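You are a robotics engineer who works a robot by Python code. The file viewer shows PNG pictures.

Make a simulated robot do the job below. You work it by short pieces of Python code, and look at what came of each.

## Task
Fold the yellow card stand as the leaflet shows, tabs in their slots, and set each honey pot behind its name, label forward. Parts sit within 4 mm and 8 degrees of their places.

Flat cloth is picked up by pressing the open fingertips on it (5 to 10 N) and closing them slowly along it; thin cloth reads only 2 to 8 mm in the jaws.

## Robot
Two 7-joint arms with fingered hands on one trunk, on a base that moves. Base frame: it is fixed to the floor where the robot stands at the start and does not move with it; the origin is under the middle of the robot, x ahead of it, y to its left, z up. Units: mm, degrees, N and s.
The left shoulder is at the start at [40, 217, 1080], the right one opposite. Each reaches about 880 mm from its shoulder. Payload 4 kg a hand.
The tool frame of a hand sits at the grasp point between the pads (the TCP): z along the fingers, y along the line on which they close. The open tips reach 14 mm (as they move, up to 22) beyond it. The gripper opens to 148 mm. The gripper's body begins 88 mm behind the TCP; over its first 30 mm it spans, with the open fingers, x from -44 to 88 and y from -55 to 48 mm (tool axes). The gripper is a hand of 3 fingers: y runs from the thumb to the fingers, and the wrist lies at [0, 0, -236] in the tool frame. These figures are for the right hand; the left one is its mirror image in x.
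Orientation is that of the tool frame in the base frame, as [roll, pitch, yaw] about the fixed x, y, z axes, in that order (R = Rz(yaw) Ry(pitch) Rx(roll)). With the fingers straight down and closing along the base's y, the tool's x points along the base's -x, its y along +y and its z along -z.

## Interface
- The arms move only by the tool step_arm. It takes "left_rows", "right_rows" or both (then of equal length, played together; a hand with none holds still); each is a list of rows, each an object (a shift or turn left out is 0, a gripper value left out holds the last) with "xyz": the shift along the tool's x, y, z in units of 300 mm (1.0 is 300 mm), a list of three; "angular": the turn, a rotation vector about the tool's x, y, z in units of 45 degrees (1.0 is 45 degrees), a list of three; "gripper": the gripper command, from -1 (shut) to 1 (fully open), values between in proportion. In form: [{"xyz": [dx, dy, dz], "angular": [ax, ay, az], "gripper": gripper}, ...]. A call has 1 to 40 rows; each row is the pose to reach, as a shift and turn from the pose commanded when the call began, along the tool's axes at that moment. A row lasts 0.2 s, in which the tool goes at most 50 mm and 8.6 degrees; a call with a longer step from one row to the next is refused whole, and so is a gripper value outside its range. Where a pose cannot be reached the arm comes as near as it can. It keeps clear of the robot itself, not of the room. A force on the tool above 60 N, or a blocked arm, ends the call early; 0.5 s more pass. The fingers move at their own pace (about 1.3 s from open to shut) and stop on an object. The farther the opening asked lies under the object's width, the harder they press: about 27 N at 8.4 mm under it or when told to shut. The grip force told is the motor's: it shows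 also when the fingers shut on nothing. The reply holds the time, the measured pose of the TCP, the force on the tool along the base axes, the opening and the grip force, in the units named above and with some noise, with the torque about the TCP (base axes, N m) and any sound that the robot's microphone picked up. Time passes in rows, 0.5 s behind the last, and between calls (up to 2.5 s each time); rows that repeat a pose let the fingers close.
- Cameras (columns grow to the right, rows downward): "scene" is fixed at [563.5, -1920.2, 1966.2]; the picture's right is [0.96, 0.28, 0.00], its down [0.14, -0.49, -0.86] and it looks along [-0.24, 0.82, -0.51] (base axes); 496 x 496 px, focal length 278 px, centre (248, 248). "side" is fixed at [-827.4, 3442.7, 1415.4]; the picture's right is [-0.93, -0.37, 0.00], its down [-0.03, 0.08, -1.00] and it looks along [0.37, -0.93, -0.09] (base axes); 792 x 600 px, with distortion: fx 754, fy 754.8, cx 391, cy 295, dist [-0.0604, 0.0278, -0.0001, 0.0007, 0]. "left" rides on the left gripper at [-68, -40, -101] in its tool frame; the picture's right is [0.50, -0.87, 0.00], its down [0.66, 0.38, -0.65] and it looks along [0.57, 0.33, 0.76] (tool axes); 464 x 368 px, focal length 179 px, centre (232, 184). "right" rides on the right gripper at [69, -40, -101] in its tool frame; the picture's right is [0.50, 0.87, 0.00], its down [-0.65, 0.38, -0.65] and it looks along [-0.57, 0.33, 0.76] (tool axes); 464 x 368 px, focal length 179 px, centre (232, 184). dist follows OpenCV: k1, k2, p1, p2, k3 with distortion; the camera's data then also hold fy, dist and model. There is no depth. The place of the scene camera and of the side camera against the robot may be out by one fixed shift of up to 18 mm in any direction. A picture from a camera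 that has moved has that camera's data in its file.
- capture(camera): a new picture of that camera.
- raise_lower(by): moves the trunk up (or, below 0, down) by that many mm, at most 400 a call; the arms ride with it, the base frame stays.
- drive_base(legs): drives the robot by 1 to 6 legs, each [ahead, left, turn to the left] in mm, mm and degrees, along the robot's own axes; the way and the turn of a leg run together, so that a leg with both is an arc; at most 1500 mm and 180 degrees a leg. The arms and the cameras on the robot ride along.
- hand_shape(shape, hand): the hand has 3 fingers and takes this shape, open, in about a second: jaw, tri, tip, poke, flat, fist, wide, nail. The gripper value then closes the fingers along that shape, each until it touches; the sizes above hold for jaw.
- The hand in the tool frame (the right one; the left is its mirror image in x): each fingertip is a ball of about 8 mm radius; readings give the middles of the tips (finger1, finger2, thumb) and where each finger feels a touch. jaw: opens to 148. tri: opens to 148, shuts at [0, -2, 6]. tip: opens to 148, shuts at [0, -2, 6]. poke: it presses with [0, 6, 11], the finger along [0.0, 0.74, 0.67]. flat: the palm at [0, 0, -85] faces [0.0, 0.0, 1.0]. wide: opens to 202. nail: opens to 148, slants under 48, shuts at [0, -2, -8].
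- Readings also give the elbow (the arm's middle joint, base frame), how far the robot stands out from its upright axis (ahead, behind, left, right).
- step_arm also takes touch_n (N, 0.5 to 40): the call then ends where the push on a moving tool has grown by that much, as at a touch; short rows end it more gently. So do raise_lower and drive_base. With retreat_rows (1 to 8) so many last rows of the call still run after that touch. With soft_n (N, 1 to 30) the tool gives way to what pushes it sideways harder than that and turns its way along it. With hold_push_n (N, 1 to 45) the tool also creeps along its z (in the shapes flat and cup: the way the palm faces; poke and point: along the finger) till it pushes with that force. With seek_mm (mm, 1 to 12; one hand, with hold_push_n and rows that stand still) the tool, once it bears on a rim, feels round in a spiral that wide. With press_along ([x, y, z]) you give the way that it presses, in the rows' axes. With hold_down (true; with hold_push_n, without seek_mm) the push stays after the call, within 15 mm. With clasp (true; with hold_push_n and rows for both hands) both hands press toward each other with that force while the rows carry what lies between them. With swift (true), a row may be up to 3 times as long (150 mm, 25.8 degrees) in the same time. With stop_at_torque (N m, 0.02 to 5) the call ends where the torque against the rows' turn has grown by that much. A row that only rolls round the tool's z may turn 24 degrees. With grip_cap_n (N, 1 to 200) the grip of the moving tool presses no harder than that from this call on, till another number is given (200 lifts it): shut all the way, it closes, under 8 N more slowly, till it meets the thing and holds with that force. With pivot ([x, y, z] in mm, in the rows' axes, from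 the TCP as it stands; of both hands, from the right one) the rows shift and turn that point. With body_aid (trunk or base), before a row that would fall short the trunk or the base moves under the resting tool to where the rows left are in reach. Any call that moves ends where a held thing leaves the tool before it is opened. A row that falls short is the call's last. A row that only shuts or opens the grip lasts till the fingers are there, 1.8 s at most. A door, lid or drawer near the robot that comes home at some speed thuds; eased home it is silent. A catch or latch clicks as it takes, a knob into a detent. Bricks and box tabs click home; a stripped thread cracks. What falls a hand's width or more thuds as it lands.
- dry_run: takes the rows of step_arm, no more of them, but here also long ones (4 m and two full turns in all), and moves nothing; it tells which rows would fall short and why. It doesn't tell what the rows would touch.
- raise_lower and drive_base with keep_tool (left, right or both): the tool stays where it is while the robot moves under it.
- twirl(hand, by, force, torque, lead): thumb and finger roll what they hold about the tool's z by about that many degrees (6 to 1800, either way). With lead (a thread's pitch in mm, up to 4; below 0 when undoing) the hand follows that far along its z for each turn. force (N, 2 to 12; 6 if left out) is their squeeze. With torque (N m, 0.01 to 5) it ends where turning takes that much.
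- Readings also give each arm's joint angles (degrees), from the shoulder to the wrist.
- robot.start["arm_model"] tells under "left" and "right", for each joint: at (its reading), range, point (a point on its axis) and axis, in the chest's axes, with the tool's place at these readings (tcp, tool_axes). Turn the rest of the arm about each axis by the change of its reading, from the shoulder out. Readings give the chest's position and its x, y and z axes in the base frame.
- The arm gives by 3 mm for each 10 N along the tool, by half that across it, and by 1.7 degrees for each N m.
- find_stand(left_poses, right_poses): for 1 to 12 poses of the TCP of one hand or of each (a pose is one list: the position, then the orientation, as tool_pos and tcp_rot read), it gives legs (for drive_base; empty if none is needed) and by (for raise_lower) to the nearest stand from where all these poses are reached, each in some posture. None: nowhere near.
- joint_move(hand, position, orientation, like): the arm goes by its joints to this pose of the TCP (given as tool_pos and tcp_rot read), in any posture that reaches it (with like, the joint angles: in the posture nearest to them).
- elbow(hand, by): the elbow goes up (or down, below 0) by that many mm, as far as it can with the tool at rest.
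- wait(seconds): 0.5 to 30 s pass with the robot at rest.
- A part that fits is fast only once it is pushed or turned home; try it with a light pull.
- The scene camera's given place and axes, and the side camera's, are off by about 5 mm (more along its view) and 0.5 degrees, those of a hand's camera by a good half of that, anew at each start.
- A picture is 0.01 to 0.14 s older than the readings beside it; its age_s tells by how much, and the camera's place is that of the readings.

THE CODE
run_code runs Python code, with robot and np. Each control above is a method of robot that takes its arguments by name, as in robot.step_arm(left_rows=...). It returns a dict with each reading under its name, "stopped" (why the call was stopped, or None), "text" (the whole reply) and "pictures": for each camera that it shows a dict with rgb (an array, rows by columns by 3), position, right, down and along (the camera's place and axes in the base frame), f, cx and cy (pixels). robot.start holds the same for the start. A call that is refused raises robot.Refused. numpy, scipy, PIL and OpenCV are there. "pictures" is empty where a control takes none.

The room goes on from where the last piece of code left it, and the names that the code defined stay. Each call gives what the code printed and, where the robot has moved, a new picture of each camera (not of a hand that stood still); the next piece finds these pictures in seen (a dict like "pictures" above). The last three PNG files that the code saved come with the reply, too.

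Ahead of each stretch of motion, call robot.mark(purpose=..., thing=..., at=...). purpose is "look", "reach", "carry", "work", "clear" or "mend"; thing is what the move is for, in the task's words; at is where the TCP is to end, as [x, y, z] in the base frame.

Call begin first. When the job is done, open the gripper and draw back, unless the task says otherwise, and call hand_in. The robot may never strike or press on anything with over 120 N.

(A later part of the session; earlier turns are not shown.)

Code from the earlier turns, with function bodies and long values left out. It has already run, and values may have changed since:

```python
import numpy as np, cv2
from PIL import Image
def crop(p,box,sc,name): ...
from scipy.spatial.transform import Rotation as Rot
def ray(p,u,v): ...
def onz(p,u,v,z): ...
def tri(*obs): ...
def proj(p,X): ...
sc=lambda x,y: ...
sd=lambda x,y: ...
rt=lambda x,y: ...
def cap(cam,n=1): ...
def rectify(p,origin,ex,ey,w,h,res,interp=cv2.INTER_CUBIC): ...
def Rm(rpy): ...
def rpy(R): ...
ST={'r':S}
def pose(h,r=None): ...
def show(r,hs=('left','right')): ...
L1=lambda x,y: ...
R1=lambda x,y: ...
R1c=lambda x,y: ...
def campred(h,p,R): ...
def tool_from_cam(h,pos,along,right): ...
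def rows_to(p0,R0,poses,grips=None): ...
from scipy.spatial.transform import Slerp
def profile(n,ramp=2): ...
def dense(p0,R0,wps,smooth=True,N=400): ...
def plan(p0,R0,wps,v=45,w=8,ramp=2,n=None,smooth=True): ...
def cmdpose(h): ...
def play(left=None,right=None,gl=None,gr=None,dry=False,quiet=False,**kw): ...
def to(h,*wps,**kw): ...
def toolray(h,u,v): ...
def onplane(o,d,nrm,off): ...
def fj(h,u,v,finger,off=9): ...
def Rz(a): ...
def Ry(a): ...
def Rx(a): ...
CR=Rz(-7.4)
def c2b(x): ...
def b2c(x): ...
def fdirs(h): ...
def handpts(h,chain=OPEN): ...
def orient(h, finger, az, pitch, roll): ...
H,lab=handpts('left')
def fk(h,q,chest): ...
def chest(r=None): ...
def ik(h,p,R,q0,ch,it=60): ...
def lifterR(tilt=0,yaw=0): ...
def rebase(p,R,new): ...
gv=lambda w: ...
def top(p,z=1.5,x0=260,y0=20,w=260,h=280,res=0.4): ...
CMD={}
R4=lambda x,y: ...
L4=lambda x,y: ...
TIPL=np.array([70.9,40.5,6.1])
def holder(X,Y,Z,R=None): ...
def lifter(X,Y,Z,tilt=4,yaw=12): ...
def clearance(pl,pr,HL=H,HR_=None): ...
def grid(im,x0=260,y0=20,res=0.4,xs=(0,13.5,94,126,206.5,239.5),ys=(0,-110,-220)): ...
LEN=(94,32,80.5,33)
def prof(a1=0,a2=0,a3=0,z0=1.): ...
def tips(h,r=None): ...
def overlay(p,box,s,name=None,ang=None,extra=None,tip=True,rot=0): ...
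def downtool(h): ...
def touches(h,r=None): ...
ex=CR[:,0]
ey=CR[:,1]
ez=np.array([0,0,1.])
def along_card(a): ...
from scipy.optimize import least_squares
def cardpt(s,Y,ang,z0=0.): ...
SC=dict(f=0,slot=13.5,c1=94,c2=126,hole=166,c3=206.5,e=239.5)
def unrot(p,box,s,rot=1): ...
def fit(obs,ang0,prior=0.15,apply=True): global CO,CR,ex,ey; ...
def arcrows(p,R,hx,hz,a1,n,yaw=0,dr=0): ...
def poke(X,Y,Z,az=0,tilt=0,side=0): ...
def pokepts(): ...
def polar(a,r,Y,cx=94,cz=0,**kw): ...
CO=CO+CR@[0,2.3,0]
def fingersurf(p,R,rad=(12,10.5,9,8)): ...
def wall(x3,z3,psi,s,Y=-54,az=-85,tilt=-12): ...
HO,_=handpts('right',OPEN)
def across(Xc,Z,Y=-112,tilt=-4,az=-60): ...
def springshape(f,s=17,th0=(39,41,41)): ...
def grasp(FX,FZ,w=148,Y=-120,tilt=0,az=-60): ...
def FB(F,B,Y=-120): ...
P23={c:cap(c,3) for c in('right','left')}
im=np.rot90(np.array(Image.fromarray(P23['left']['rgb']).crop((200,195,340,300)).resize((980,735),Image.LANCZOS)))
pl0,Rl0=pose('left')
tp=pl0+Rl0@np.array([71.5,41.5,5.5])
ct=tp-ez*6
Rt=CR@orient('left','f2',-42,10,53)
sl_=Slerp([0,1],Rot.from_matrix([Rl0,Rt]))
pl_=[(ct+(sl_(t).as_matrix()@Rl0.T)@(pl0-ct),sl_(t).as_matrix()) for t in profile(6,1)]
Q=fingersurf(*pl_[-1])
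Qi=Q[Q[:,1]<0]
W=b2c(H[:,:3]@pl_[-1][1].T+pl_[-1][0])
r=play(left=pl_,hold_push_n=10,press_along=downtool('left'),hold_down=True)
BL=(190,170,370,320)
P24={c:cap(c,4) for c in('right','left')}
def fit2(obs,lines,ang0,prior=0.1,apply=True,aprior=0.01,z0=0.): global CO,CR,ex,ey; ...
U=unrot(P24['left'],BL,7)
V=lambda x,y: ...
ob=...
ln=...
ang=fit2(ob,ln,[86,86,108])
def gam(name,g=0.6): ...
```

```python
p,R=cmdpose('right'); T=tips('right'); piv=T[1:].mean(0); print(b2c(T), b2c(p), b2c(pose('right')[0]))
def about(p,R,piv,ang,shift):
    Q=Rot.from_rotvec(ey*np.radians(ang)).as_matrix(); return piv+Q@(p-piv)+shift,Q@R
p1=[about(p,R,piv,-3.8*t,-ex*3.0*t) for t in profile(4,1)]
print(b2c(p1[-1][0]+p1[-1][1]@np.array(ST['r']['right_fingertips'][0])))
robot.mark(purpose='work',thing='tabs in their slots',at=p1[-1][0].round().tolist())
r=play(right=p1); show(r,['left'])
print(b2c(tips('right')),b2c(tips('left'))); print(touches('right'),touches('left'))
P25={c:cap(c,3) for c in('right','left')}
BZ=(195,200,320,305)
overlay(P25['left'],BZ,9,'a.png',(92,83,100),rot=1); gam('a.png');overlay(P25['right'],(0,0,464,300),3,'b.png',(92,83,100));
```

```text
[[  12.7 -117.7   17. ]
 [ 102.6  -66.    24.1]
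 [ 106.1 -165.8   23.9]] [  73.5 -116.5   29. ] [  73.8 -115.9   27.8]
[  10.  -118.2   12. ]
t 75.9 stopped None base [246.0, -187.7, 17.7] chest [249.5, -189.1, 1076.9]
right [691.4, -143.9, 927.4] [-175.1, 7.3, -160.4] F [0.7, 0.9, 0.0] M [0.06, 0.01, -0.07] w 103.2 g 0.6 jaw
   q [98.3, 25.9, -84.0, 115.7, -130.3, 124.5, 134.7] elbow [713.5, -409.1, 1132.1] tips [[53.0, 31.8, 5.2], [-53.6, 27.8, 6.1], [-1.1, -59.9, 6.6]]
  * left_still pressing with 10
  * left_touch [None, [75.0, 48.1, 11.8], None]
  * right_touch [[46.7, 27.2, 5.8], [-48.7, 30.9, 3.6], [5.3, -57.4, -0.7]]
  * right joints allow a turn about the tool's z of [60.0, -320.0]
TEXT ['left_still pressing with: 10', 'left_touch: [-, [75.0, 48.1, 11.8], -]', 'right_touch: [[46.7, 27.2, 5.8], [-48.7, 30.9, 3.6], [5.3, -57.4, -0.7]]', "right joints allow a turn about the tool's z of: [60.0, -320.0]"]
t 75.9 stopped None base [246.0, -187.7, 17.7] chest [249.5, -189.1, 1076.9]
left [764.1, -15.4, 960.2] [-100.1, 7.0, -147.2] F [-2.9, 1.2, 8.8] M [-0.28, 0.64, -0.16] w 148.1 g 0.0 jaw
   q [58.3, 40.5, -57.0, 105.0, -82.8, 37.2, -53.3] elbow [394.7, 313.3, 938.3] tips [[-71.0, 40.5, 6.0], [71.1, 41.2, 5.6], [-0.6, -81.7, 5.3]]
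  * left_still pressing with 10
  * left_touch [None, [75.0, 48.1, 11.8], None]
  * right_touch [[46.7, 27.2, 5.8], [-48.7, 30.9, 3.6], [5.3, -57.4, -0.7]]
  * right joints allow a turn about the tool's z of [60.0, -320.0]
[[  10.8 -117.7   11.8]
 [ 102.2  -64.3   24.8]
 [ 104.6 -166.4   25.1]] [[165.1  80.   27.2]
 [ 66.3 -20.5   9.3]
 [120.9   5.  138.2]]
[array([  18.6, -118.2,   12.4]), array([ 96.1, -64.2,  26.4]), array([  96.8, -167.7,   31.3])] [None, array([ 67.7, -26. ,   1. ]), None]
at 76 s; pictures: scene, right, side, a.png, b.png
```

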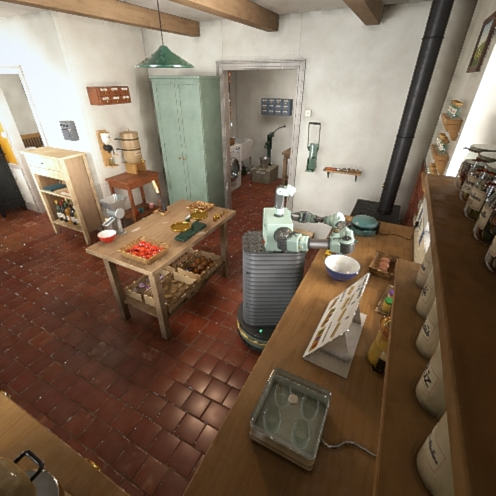

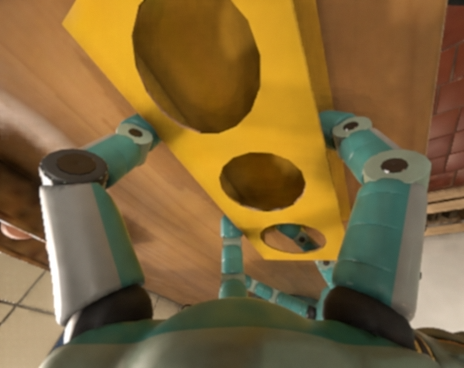

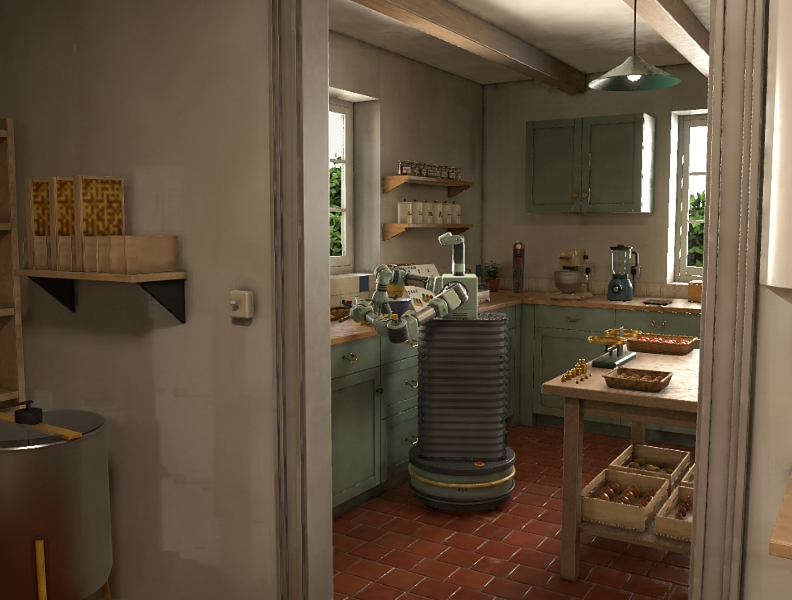

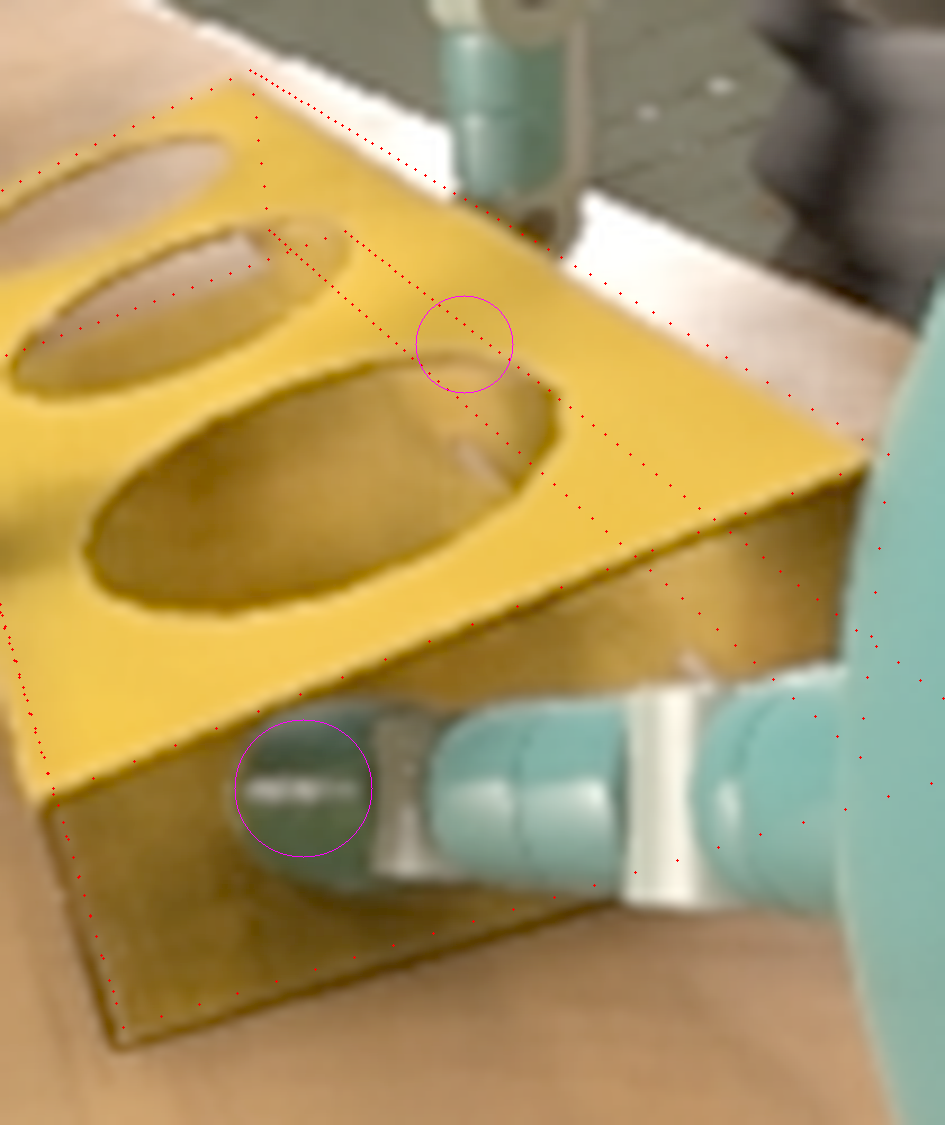

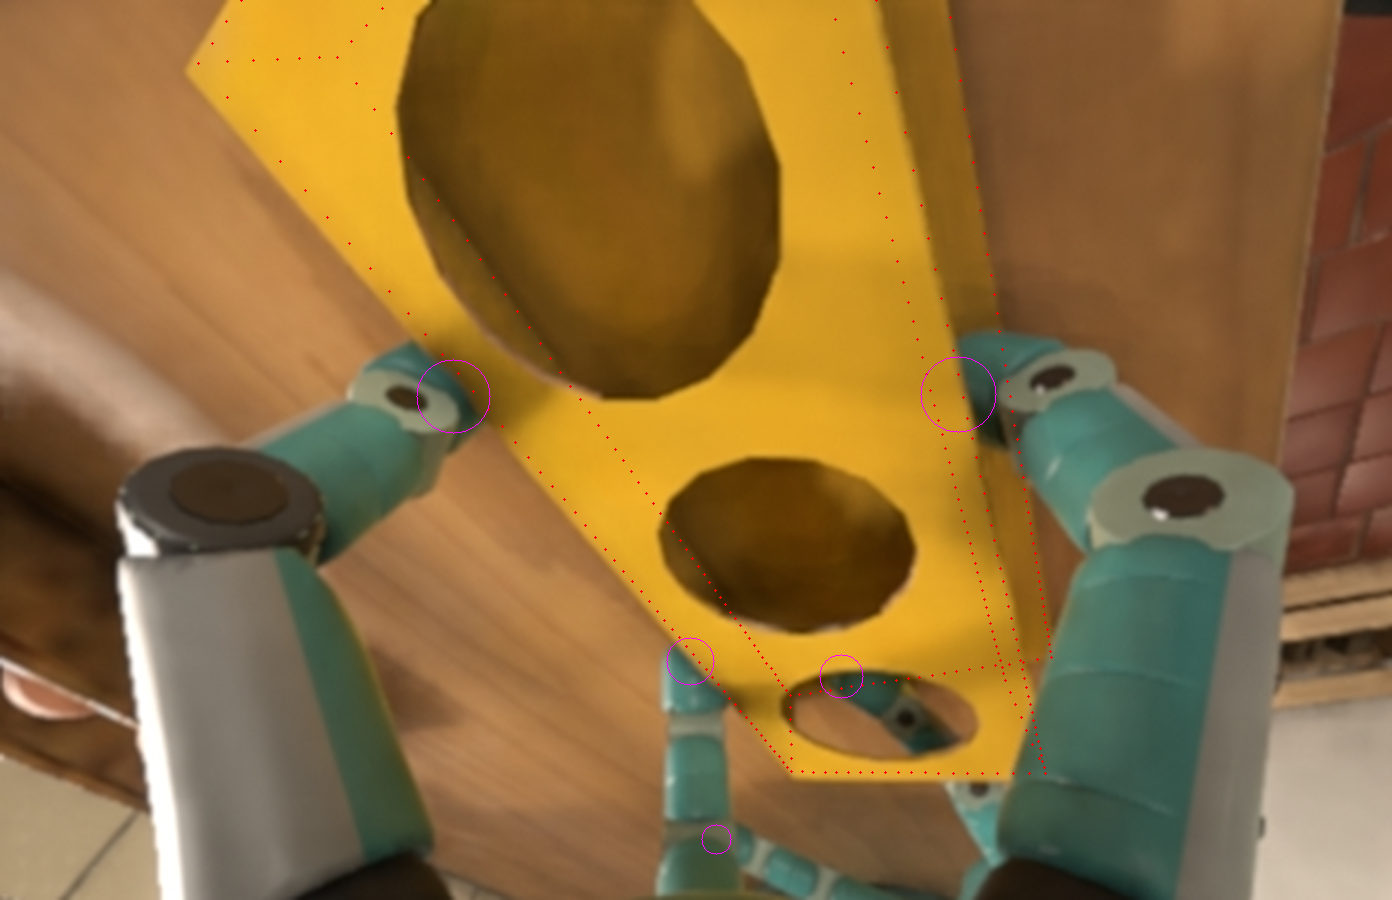

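```python
CMD['left']=None
pl0,Rl0=pose('left'); t0=b2c(pl0+Rl0@TIPL); print(t0)
RH3=CR@orient('left','f2',-45,18,52)
wp=[holder(t0[0],t0[1],t0[2]+9,Rl0),holder(65,0,20,Rl0),holder(62,24,22,Rl0),holder(48,28,50,RH3),holder(30,8,68,RH3),holder(21,-22,66,RH3)]
pl_=[holder(t0[0],t0[1],t0[2]+5,Rl0),wp[0],wp[0]]+plan(*wp[0],wp[1:],v=20,w=4,ramp=1,smooth=False)
print(len(pl_),[clearance(x,pose('right'),HR_=HO)[0] for x in pl_]); print(np.array([b2c(p+R@TIPL) for p,R in pl_]).T)
r=play(left=pl_,dry=True)
if 'short' not in r['text']:
    robot.mark(purpose='reach',thing='tabs in their slots',at=pl_[-1][0].round().tolist())
    r=play(left=pl_); show(r,['right'])
    print(b2c(tips('right')),b2c(tips('left'))); print(touches('right'),touches('left'))
    P26={c:cap(c,3) for c in('right','left')}
    BZ=(150,120,330,310)
    overlay(P26['left'],BZ,6,'a.png',(90,85,100),rot=1); gam('a.png',0.75);overlay(P26['right'],(0,0,464,300),3,'b.png',(90,85,100));
```

```text
[ 66.8 -20.9   9.9]
12 [33, 33, 33, 38, 52, 67, 71, 75, 74, 71, 65, 58]
[[ 66.8  66.8  66.8  66.   64.1  61.4  55.   48.7  38.7  29.1  23.7  21. ]
 [-20.9 -20.9 -20.9 -11.5   7.1  24.2  26.   27.8  17.7   5.  -13.  -22. ]
 [ 14.9  18.9  18.9  19.4  20.6  23.2  35.7  48.5  59.3  67.8  66.6  66. ]]
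12 rows; every row is in reach
left fingertips at the last pose, as now bent (base frame): [[785.0, 29.0, 982.0], [664.0, -41.0, 960.0], [728.0, -49.0, 1088.0]]
t 78.8 stopped None base [246.0, -187.7, 17.7] chest [250.7, -189.2, 1077.3]
left [722.5, -17.9, 1011.6] [-108.2, 9.1, -150.0] F [0.1, 0.4, 0.1] M [-0.02, 0.01, -0.01] w 147.7 g 0.1 jaw
   q [70.2, 45.6, -60.5, 114.5, -92.1, 44.7, -37.7] elbow [390.3, 339.0, 999.3] tips [[-71.0, 40.5, 6.0], [71.1, 41.2, 5.6], [0.3, -82.6, 6.1]]
  * right_touch [[47.4, 28.2, 4.5], [-47.2, 32.8, 2.2], [5.9, -56.6, -4.7]]
  * left joints allow a turn about the tool's z of [130.0, -210.0]
TEXT ['right_touch: [[47.4, 28.2, 4.5], [-47.2, 32.8, 2.2], [5.9, -56.6, -4.7]]', "left joints allow a turn about the tool's z of: [130.0, -210.0]"]
t 78.8 stopped None base [246.0, -187.7, 17.7] chest [250.7, -189.2, 1077.3]
right [691.7, -143.9, 927.7] [-175.1, 7.3, -160.3] F [0.1, 0.1, 0.3] M [0.0, 0.05, -0.01] w 103.3 g 0.4 jaw
   q [98.4, 25.9, -83.9, 115.8, -130.2, 124.6, 134.7] elbow [713.5, -409.1, 1132.1] tips [[53.4, 31.6, 4.7], [-52.3, 28.7, 6.2], [-1.1, -59.9, 6.6]]
  * right_touch [[47.4, 28.2, 4.5], [-47.2, 32.8, 2.2], [5.9, -56.6, -4.7]]
  * left joints allow a turn about the tool's z of [130.0, -210.0]
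[[  10.8 -118.1   12.6]
 [ 100.9  -64.1   24.8]
 [ 104.9 -166.3   25.4]] [[124.5  70.6  82. ]
 [ 21.4 -24.4  59. ]
 [ 85.7 -18.1 186.2]]
[array([  17.6, -117.8,   13.8]), array([ 93.8, -63.3,  27.7]), array([  95.6, -167.2,   35.4])] [None, None, None]
at 79 s; pictures: scene, left, side, a.png, b.png
```

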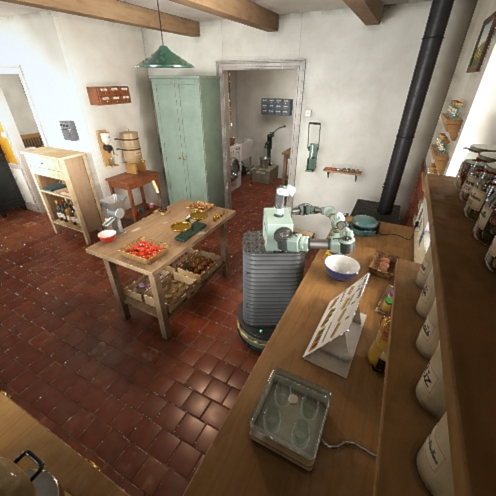

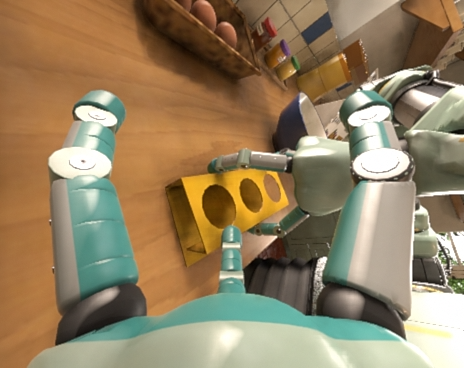

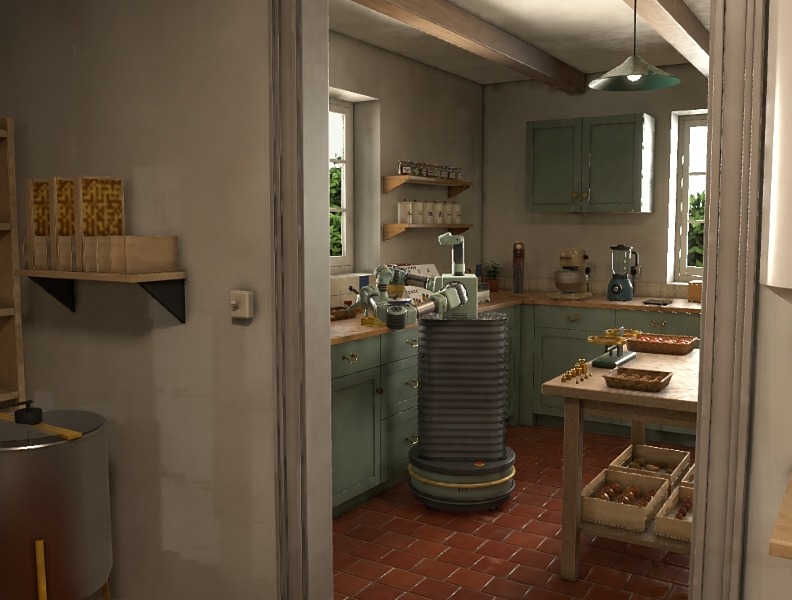

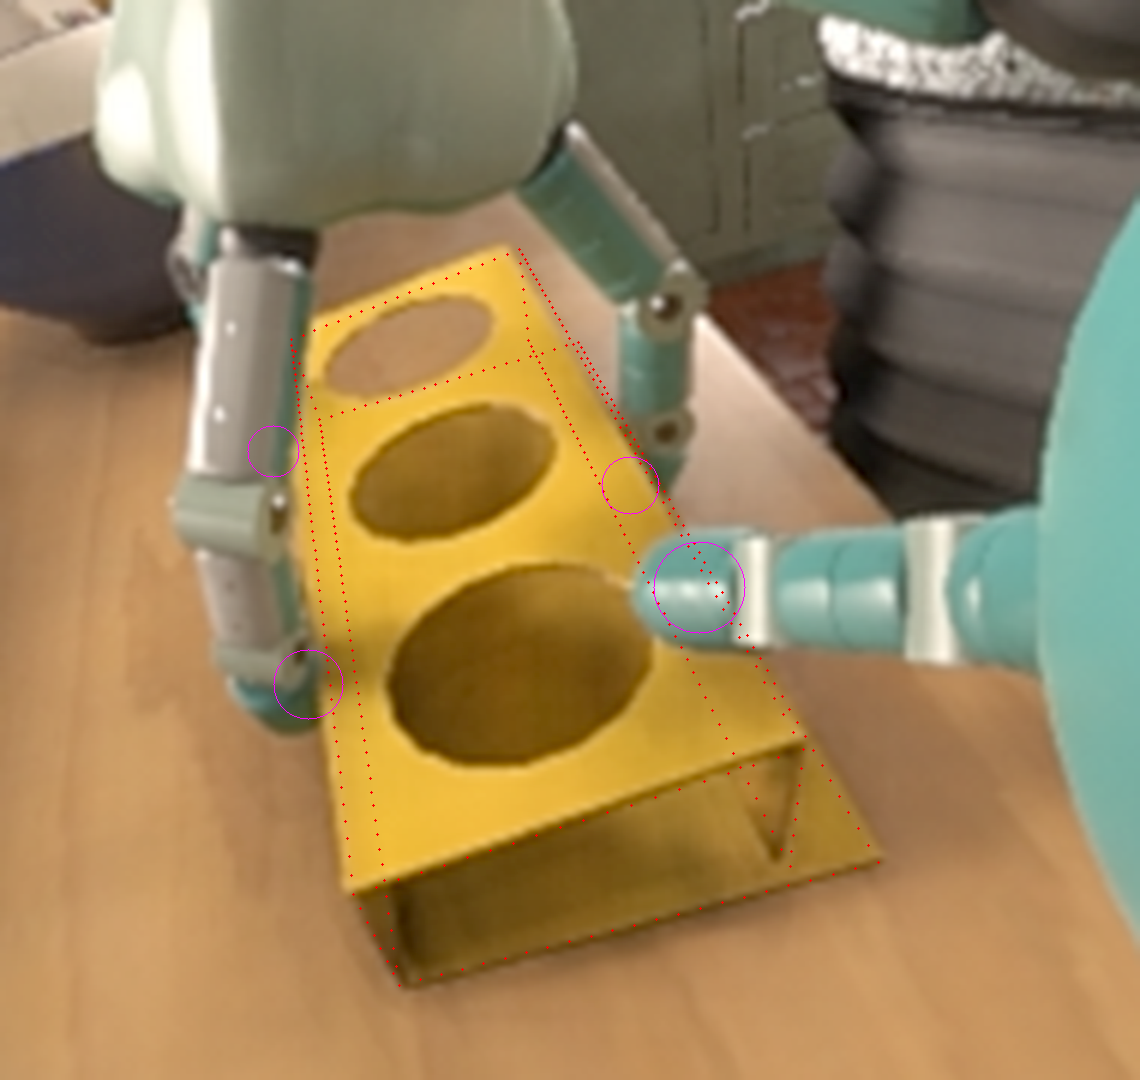

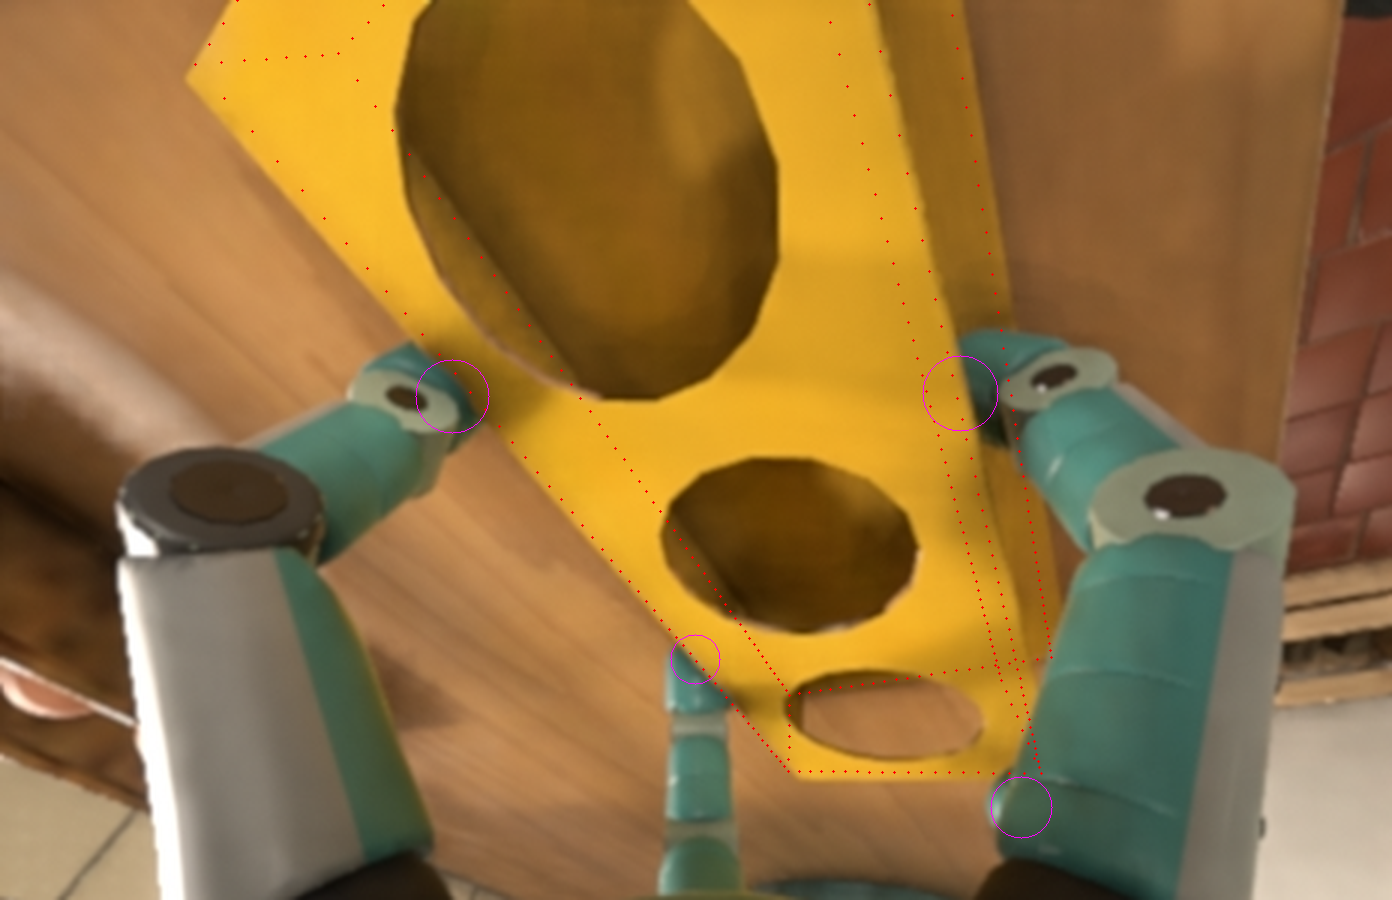

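```python
P26={c:cap(c,6) for c in('right','left')}
def endview(p,Y=0,name='a.png',g=0.7,x0=-15):
    im=rectify(p,c2b([x0,Y,55]),ex,-ez,125,65,0.1)
    im=np.clip((im/255.)**g*255,0,255).astype(np.uint8)
    for x in range(0,101,10): im[::12,int((x-x0)*10)]=(255,0,0)
    for z in range(0,51,10): im[int((55-z)*10),::12]=(255,0,0)
    if name: Image.fromarray(im).save(name)
    return im
U=unrot(P26['left'],BZ,6)
print(b2c(onz(*U(882,861),900)),b2c(onz(*U(406,988),900)))
endview(P26['left'],0);
```

```text
[-1.4 -1.4 -1. ] [93.1 -0.3 -1. ]
at 79 s; pictures: a.png
```

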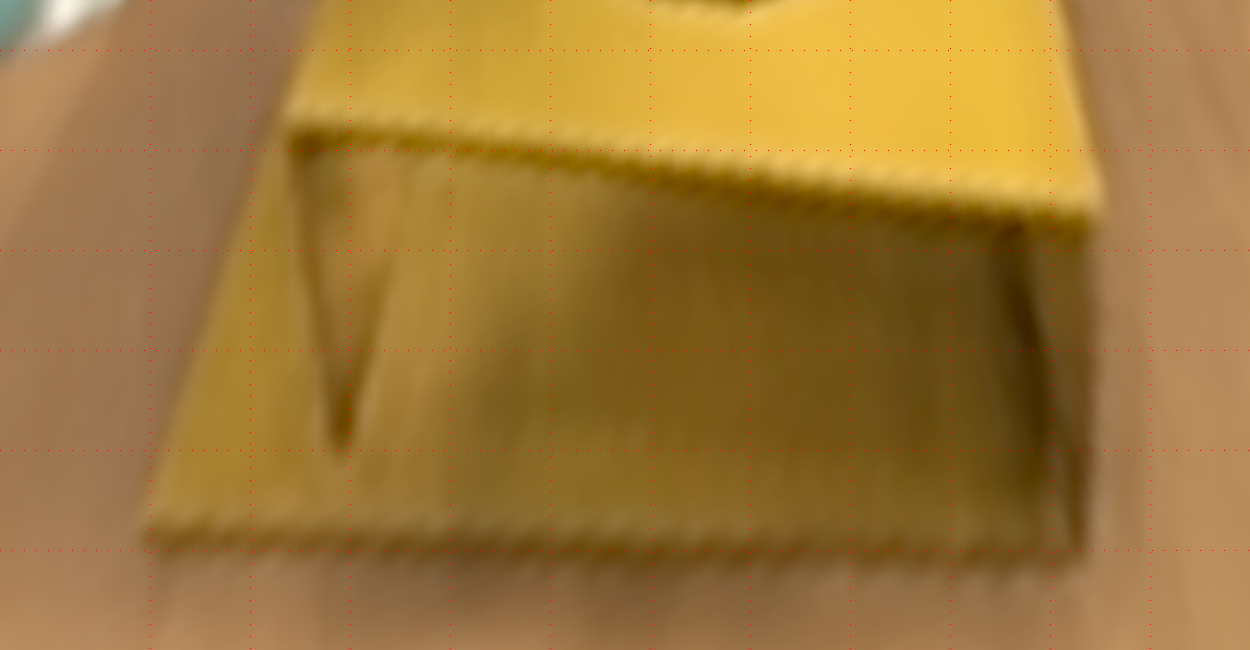

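```python
CMD['left']=pose('left'); p,R=CMD['left']
pl_=[(p-ez*d-ex*1.5*min(1,d/6),R) for d in(4,8,11,13.5,15.5,17)]
robot.mark(purpose='work',thing='tabs in their slots',at=pl_[-1][0].round().tolist())
r=play(left=pl_+[pl_[-1]]*2,touch_n=4.5); show(r,['right'])
print(b2c(tips('right')),b2c(tips('left'))); print(touches('right'),touches('left'))
P27={c:cap(c,4) for c in('right','left')}
endview(P27['left'],0); overlay(P27['left'],BZ,6,'b.png',None,rot=1);
```

```text
t 81.0 stopped None base [246.0, -187.7, 17.7] chest [250.4, -189.2, 1077.3]
left [721.8, -15.0, 995.6] [-108.2, 8.5, -150.2] F [0.2, 0.2, 5.1] M [-0.12, 0.28, -0.03] w 148.0 g 0.0 jaw
   q [68.0, 46.0, -60.6, 114.3, -91.3, 44.0, -39.5] elbow [387.2, 338.0, 989.5] tips [[-71.0, 40.5, 6.0], [70.1, 39.0, 5.9], [1.1, -81.9, 6.4]]
  * left_mean force [-0.08, 1.0, 3.79]
  * left_touch [None, [73.8, 45.9, 12.7], None]
  * right_mean force [0.67, -0.52, 0.06]
  * right_touch [[47.2, 28.2, 5.0], [-46.2, 33.2, 1.7], [6.1, -57.3, -3.8]]
  * left joints allow a turn about the tool's z of [130.0, -210.0]
TEXT ['left_mean force: [-0.08, 1.0, 3.79]', 'left_touch: [-, [73.8, 45.9, 12.7], -]', 'right_mean force: [0.67, -0.52, 0.06]', 'right_touch: [[47.2, 28.2, 5.0], [-46.2, 33.2, 1.7], [6.1, -57.3, -3.8]]', "left joints allow a turn about the tool's z of: [130.0, -210.0]"]
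t 81.0 stopped None base [246.0, -187.7, 17.7] chest [250.4, -189.2, 1077.3]
right [691.7, -144.0, 927.3] [-175.1, 7.4, -160.3] F [-0.7, 0.3, 0.1] M [-0.01, -0.05, -0.02] w 103.5 g 0.1 jaw
   q [98.3, 25.9, -84.0, 115.8, -130.3, 124.5, 134.8] elbow [713.5, -409.1, 1132.1] tips [[52.8, 31.9, 5.1], [-52.3, 28.7, 6.2], [-1.1, -59.9, 6.6]]
  * left_mean force [-0.08, 1.0, 3.79]
  * left_touch [None, [73.8, 45.9, 12.7], None]
  * right_mean force [0.67, -0.52, 0.06]
  * right_touch [[47.2, 28.2, 5.0], [-46.2, 33.2, 1.7], [6.1, -57.3, -3.8]]
  * left joints allow a turn about the tool's z of [130.0, -210.0]
[[  11.3 -117.6   11.8]
 [ 100.9  -64.2   24.5]
 [ 105.  -166.4   25. ]] [[123.2  72.9  65.2]
 [ 20.7 -22.2  45.8]
 [ 84.4 -15.5 169.4]]
[array([  17.9, -117.8,   12.9]), array([ 92.7, -63.6,  27.8]), array([  96. , -168. ,   34.1])] [None, array([ 21.9, -27. ,  36.6]), None]
at 81 s; pictures: scene, left, side, a.png, b.png
```

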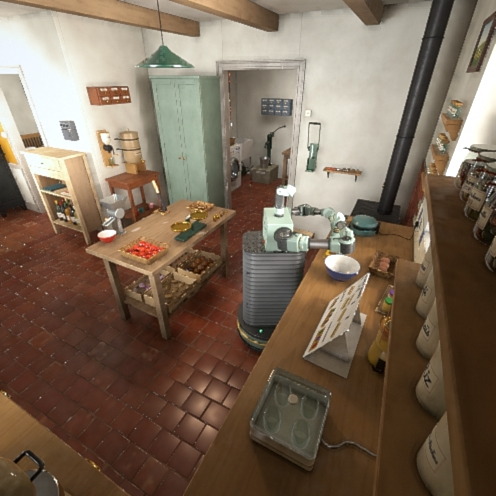

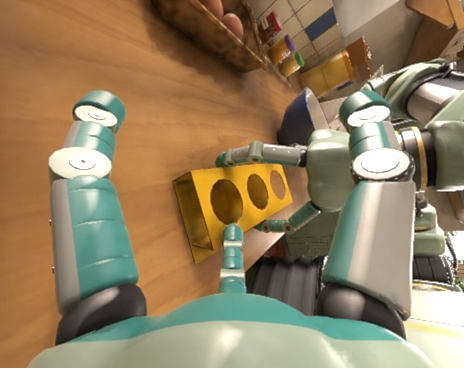

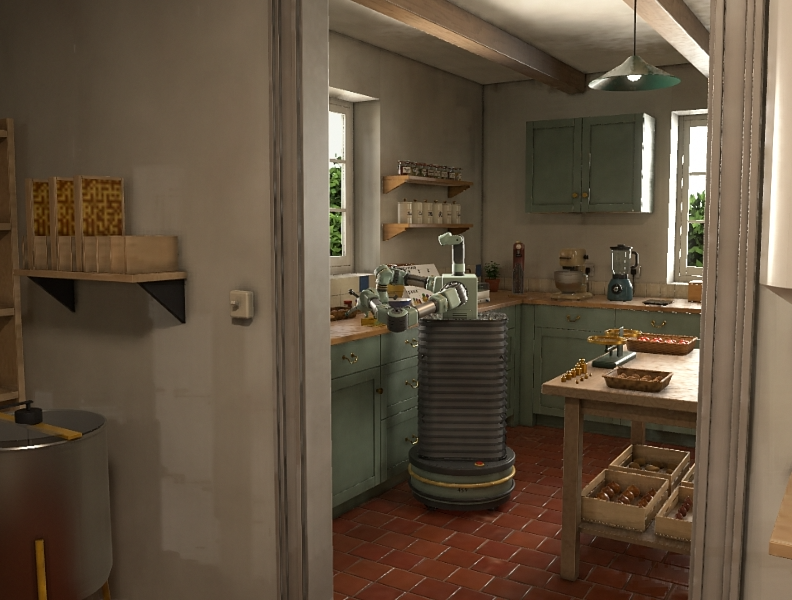

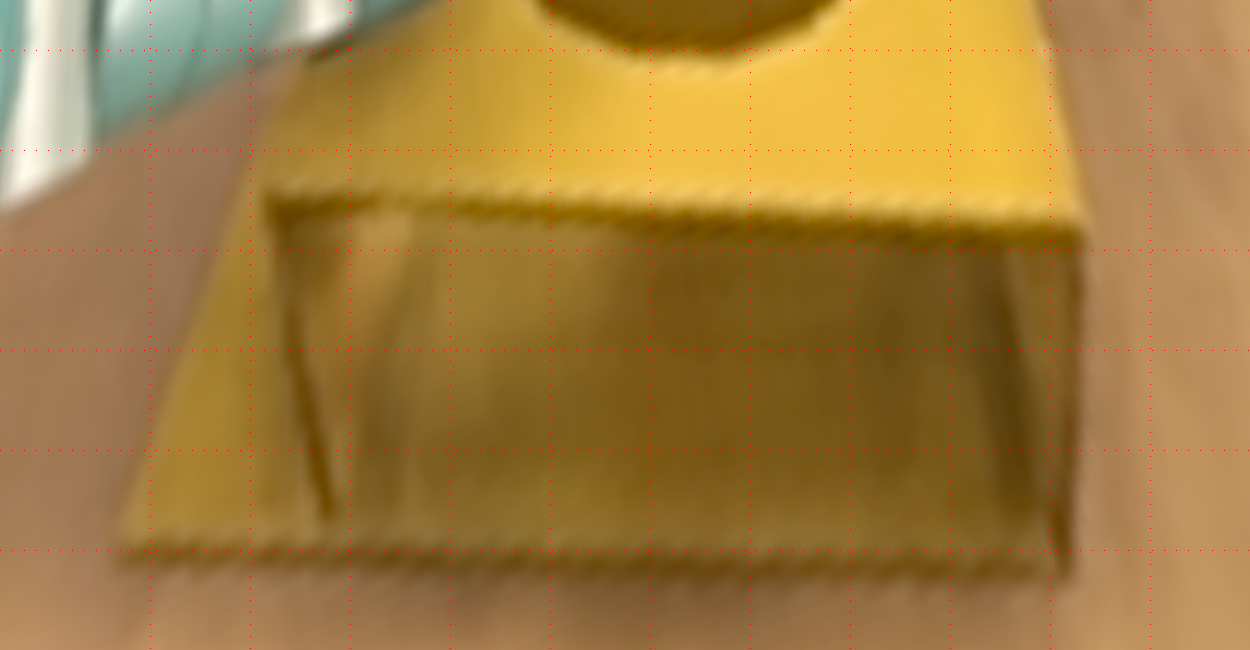

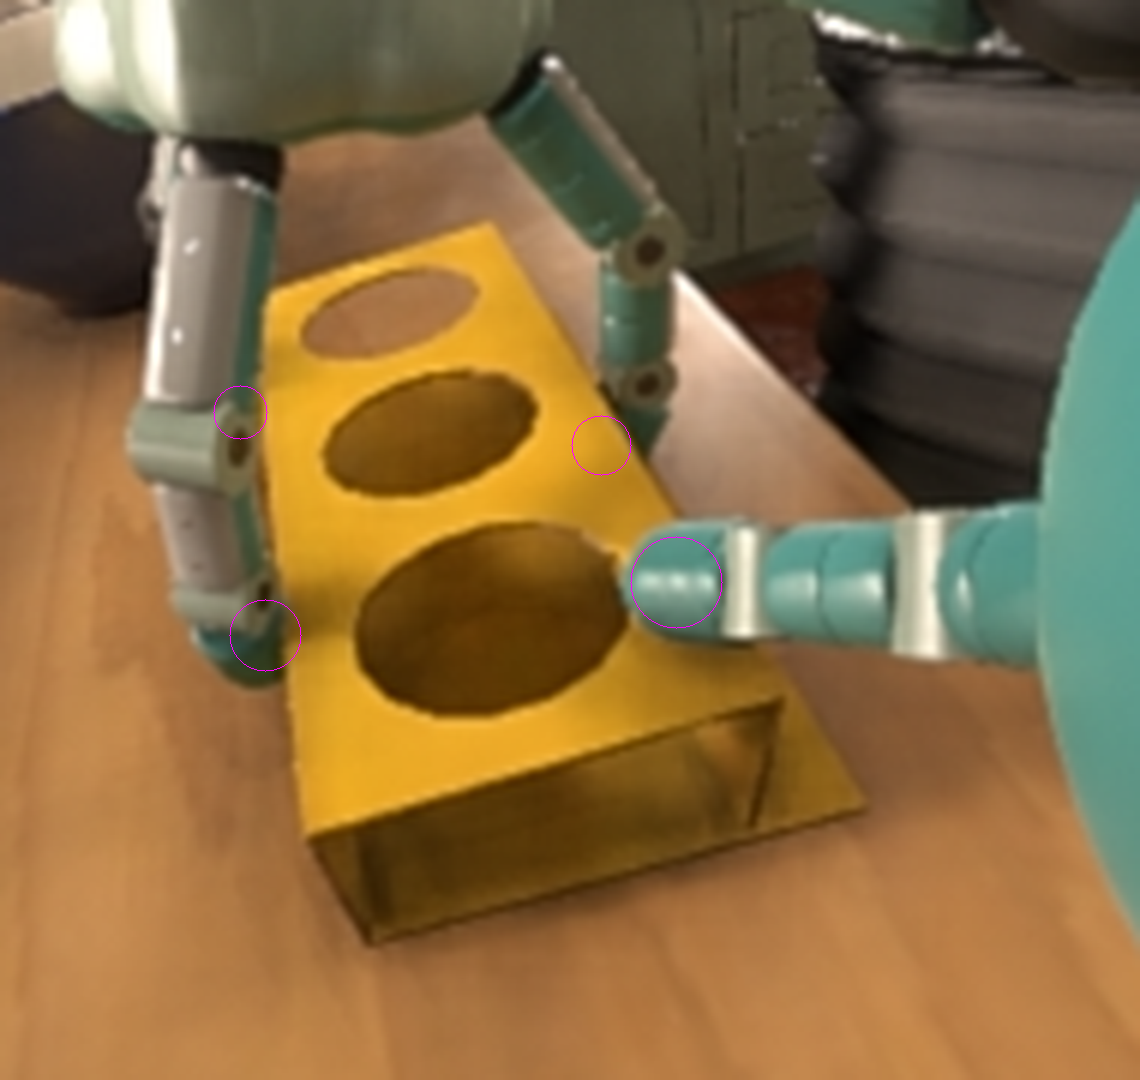

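```python
p,R=cmdpose('right')
robot.mark(purpose='work',thing='tabs in their slots',at=(p-ex*5).round().tolist())
r=play(right=[(p-ex*2.5+ez*.3,R),(p-ex*5+ez*.7,R),(p-ex*5+ez*.7,R),(p-ex*5+ez*.7,R)],gr=gv(126)); show(r,['left'])
print(b2c(tips('right')),b2c(tips('left'))); print(touches('right'),touches('left'))
P28={c:cap(c,4) for c in('right','left')}
endview(P28['left'],0); overlay(P28['left'],BZ,6,'b.png',None,rot=1);
```

```text
t 82.4 stopped None base [246.0, -187.7, 17.7] chest [250.2, -189.2, 1077.4]
right [685.2, -141.2, 928.0] [-175.1, 7.4, -160.3] F [1.2, 0.7, 0.1] M [0.0, 0.0, -0.03] w 126.2 g 0.0 jaw
   q [98.3, 25.4, -83.6, 116.5, -130.2, 124.9, 135.8] elbow [714.5, -402.2, 1128.0] tips [[60.5, 34.9, 5.6], [-63.2, 36.0, 5.8], [0.8, -71.9, 6.0]]
  * left_mean force [-0.41, -0.22, 5.67]
  * left_touch [None, [74.3, 48.3, 13.0], None]
  * right_mean force [0.49, -0.62, 0.01]
  * right_touch [None, [-57.5, 41.1, -3.1], None]
  * right joints allow a turn about the tool's z of [60.0, -320.0]
TEXT ['left_mean force: [-0.41, -0.22, 5.67]', 'left_touch: [-, [74.3, 48.3, 13.0], -]', 'right_mean force: [0.49, -0.62, 0.01]', 'right_touch: [-, [-57.5, 41.1, -3.1], -]', "right joints allow a turn about the tool's z of: [60.0, -320.0]"]
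t 82.4 stopped None base [246.0, -187.7, 17.7] chest [250.2, -189.2, 1077.4]
left [721.8, -15.3, 996.3] [-108.1, 8.3, -150.1] F [-0.9, 0.0, 5.8] M [-0.21, 0.39, 0.01] w 148.1 g 0.1 jaw
   q [68.0, 45.9, -60.5, 114.3, -91.2, 43.9, -39.3] elbow [391.4, 343.1, 988.0] tips [[-71.0, 40.5, 6.0], [71.1, 40.7, 5.9], [1.1, -81.9, 6.4]]
  * left_mean force [-0.41, -0.22, 5.67]
  * left_touch [None, [74.3, 48.3, 13.0], None]
  * right_mean force [0.49, -0.62, 0.01]
  * right_touch [None, [-57.5, 41.1, -3.1], None]
  * right joints allow a turn about the tool's z of [60.0, -320.0]
[[  -3.6 -117.9   10.7]
 [  99.1  -50.9   26.4]
 [ 102.7 -176.3   27.1]] [[123.1  72.6  65.6]
 [ 19.9 -22.9  44.9]
 [ 84.6 -15.5 170.2]]
[None, array([ 90.3, -49.6,  34. ]), None] [None, array([ 21.5, -27.3,  35.1]), None]
at 82 s; pictures: scene, right, side, a.png, b.png
```

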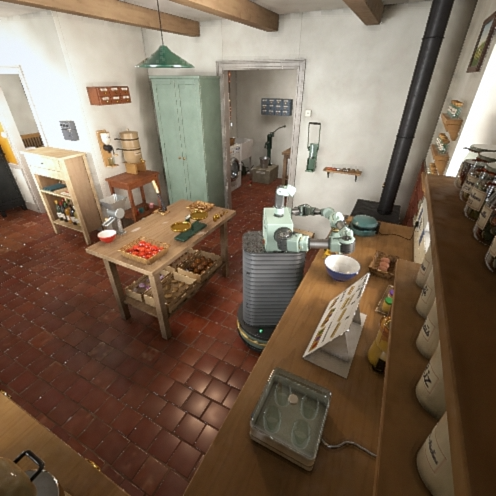

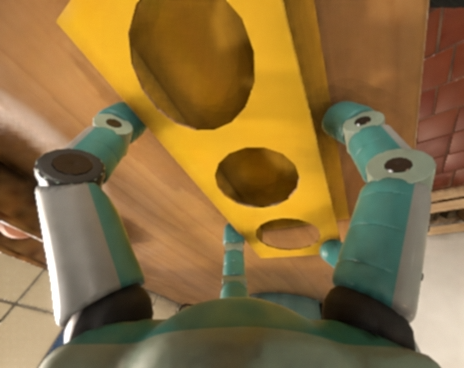

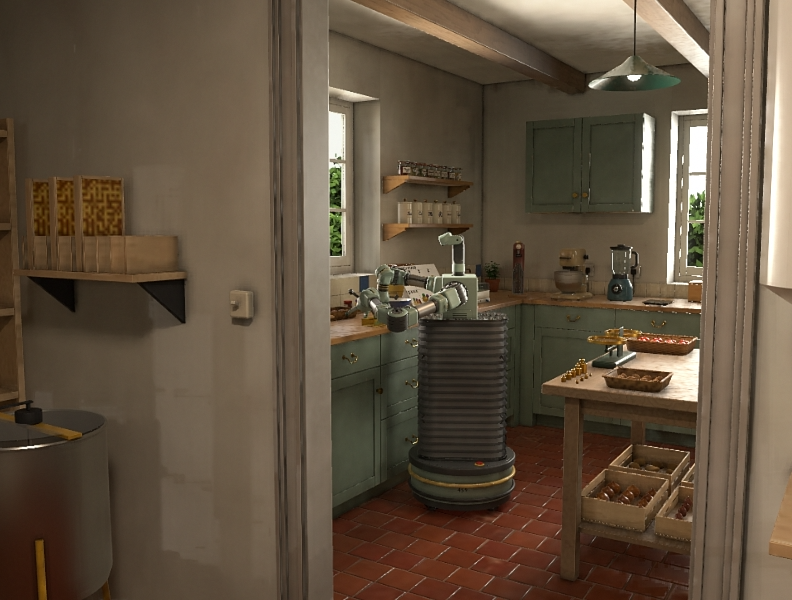

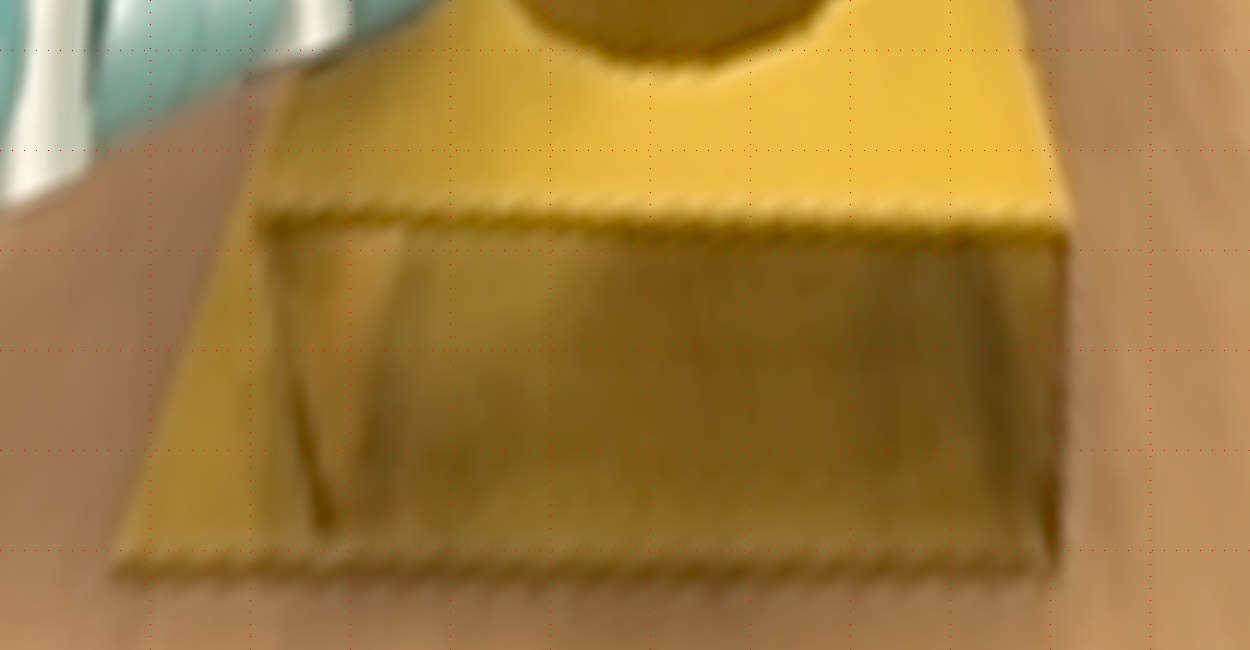

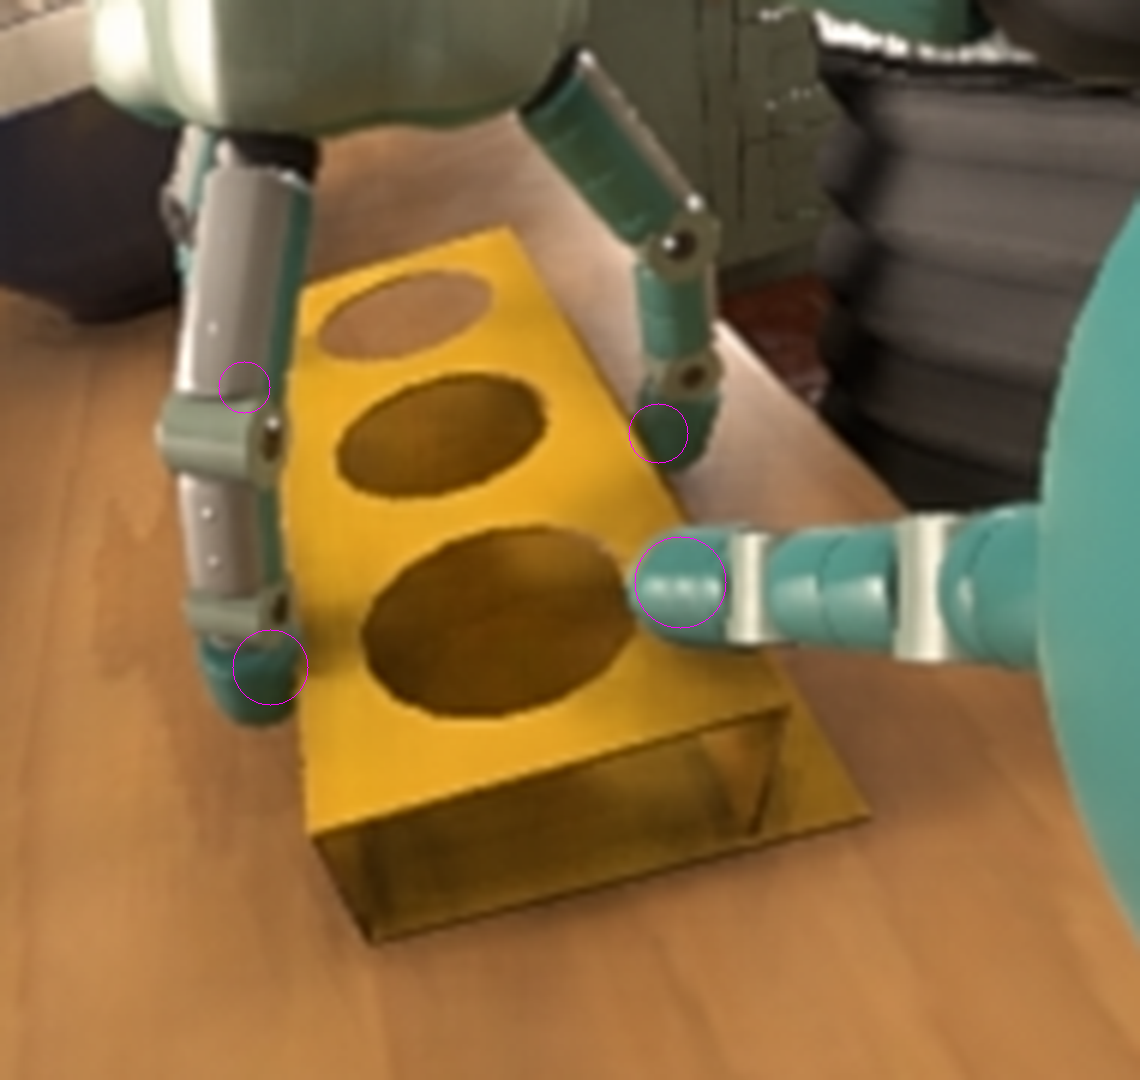

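```python
import inspect
P29={c:cap(c,4) for c in('left','right','scene','side')}
endview(P29['left'])
Image.fromarray(P29['left']['rgb']).resize((1160,920),Image.LANCZOS).save('b.png')
Image.fromarray(P29['right']['rgb']).resize((1160,920),Image.LANCZOS).save('c.png')
show(ST['r'])
for h in('left','right'): print(h,[b2c(t).round(1) for t in tips(h)],touches(h))
print(CO,CR,LEN)
```

```text
t 82.4 stopped None base [246.0, -187.7, 17.7] chest [250.2, -189.2, 1077.4]
left [721.8, -15.3, 996.3] [-108.1, 8.3, -150.1] F [-0.9, 0.0, 5.8] M [-0.21, 0.39, 0.01] w 148.1 g 0.1 jaw
   q [68.0, 45.9, -60.5, 114.3, -91.2, 43.9, -39.3] elbow [391.4, 343.1, 988.0] tips [[-71.0, 40.5, 6.0], [71.1, 40.7, 5.9], [1.1, -81.9, 6.4]]
right [685.2, -141.2, 928.0] [-175.1, 7.4, -160.3] F [1.2, 0.7, 0.1] M [0.0, 0.0, -0.03] w 126.2 g 0.0 jaw
   q [98.3, 25.4, -83.6, 116.5, -130.2, 124.9, 135.8] elbow [714.5, -402.2, 1128.0] tips [[60.5, 34.9, 5.6], [-63.2, 36.0, 5.8], [0.8, -71.9, 6.0]]
  * left_mean force [-0.41, -0.22, 5.67]
  * left_touch [None, [74.3, 48.3, 13.0], None]
  * right_mean force [0.49, -0.62, 0.01]
  * right_touch [None, [-57.5, 41.1, -3.1], None]
  * right joints allow a turn about the tool's z of [60.0, -320.0]
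left [array([123.1,  72.6,  65.6]), array([ 19.9, -22.9,  44.9]), array([ 84.6, -15.5, 170.2])] [None, array([ 21.5, -27.3,  35.1]), None]
right [array([  -3.6, -117.9,   10.7]), array([ 99.1, -50.9,  26.4]), array([ 102.7, -176.3,   27.1])] [None, array([ 90.3, -49.6,  34. ]), None]
[648.1 -14.6 901. ] [[ 1.   0.2  0. ]
 [-0.2  1.   0. ]
 [ 0.   0.   1. ]] (94, 32, 80.5, 33)
at 82 s; pictures: a.png, b.png, c.png
```

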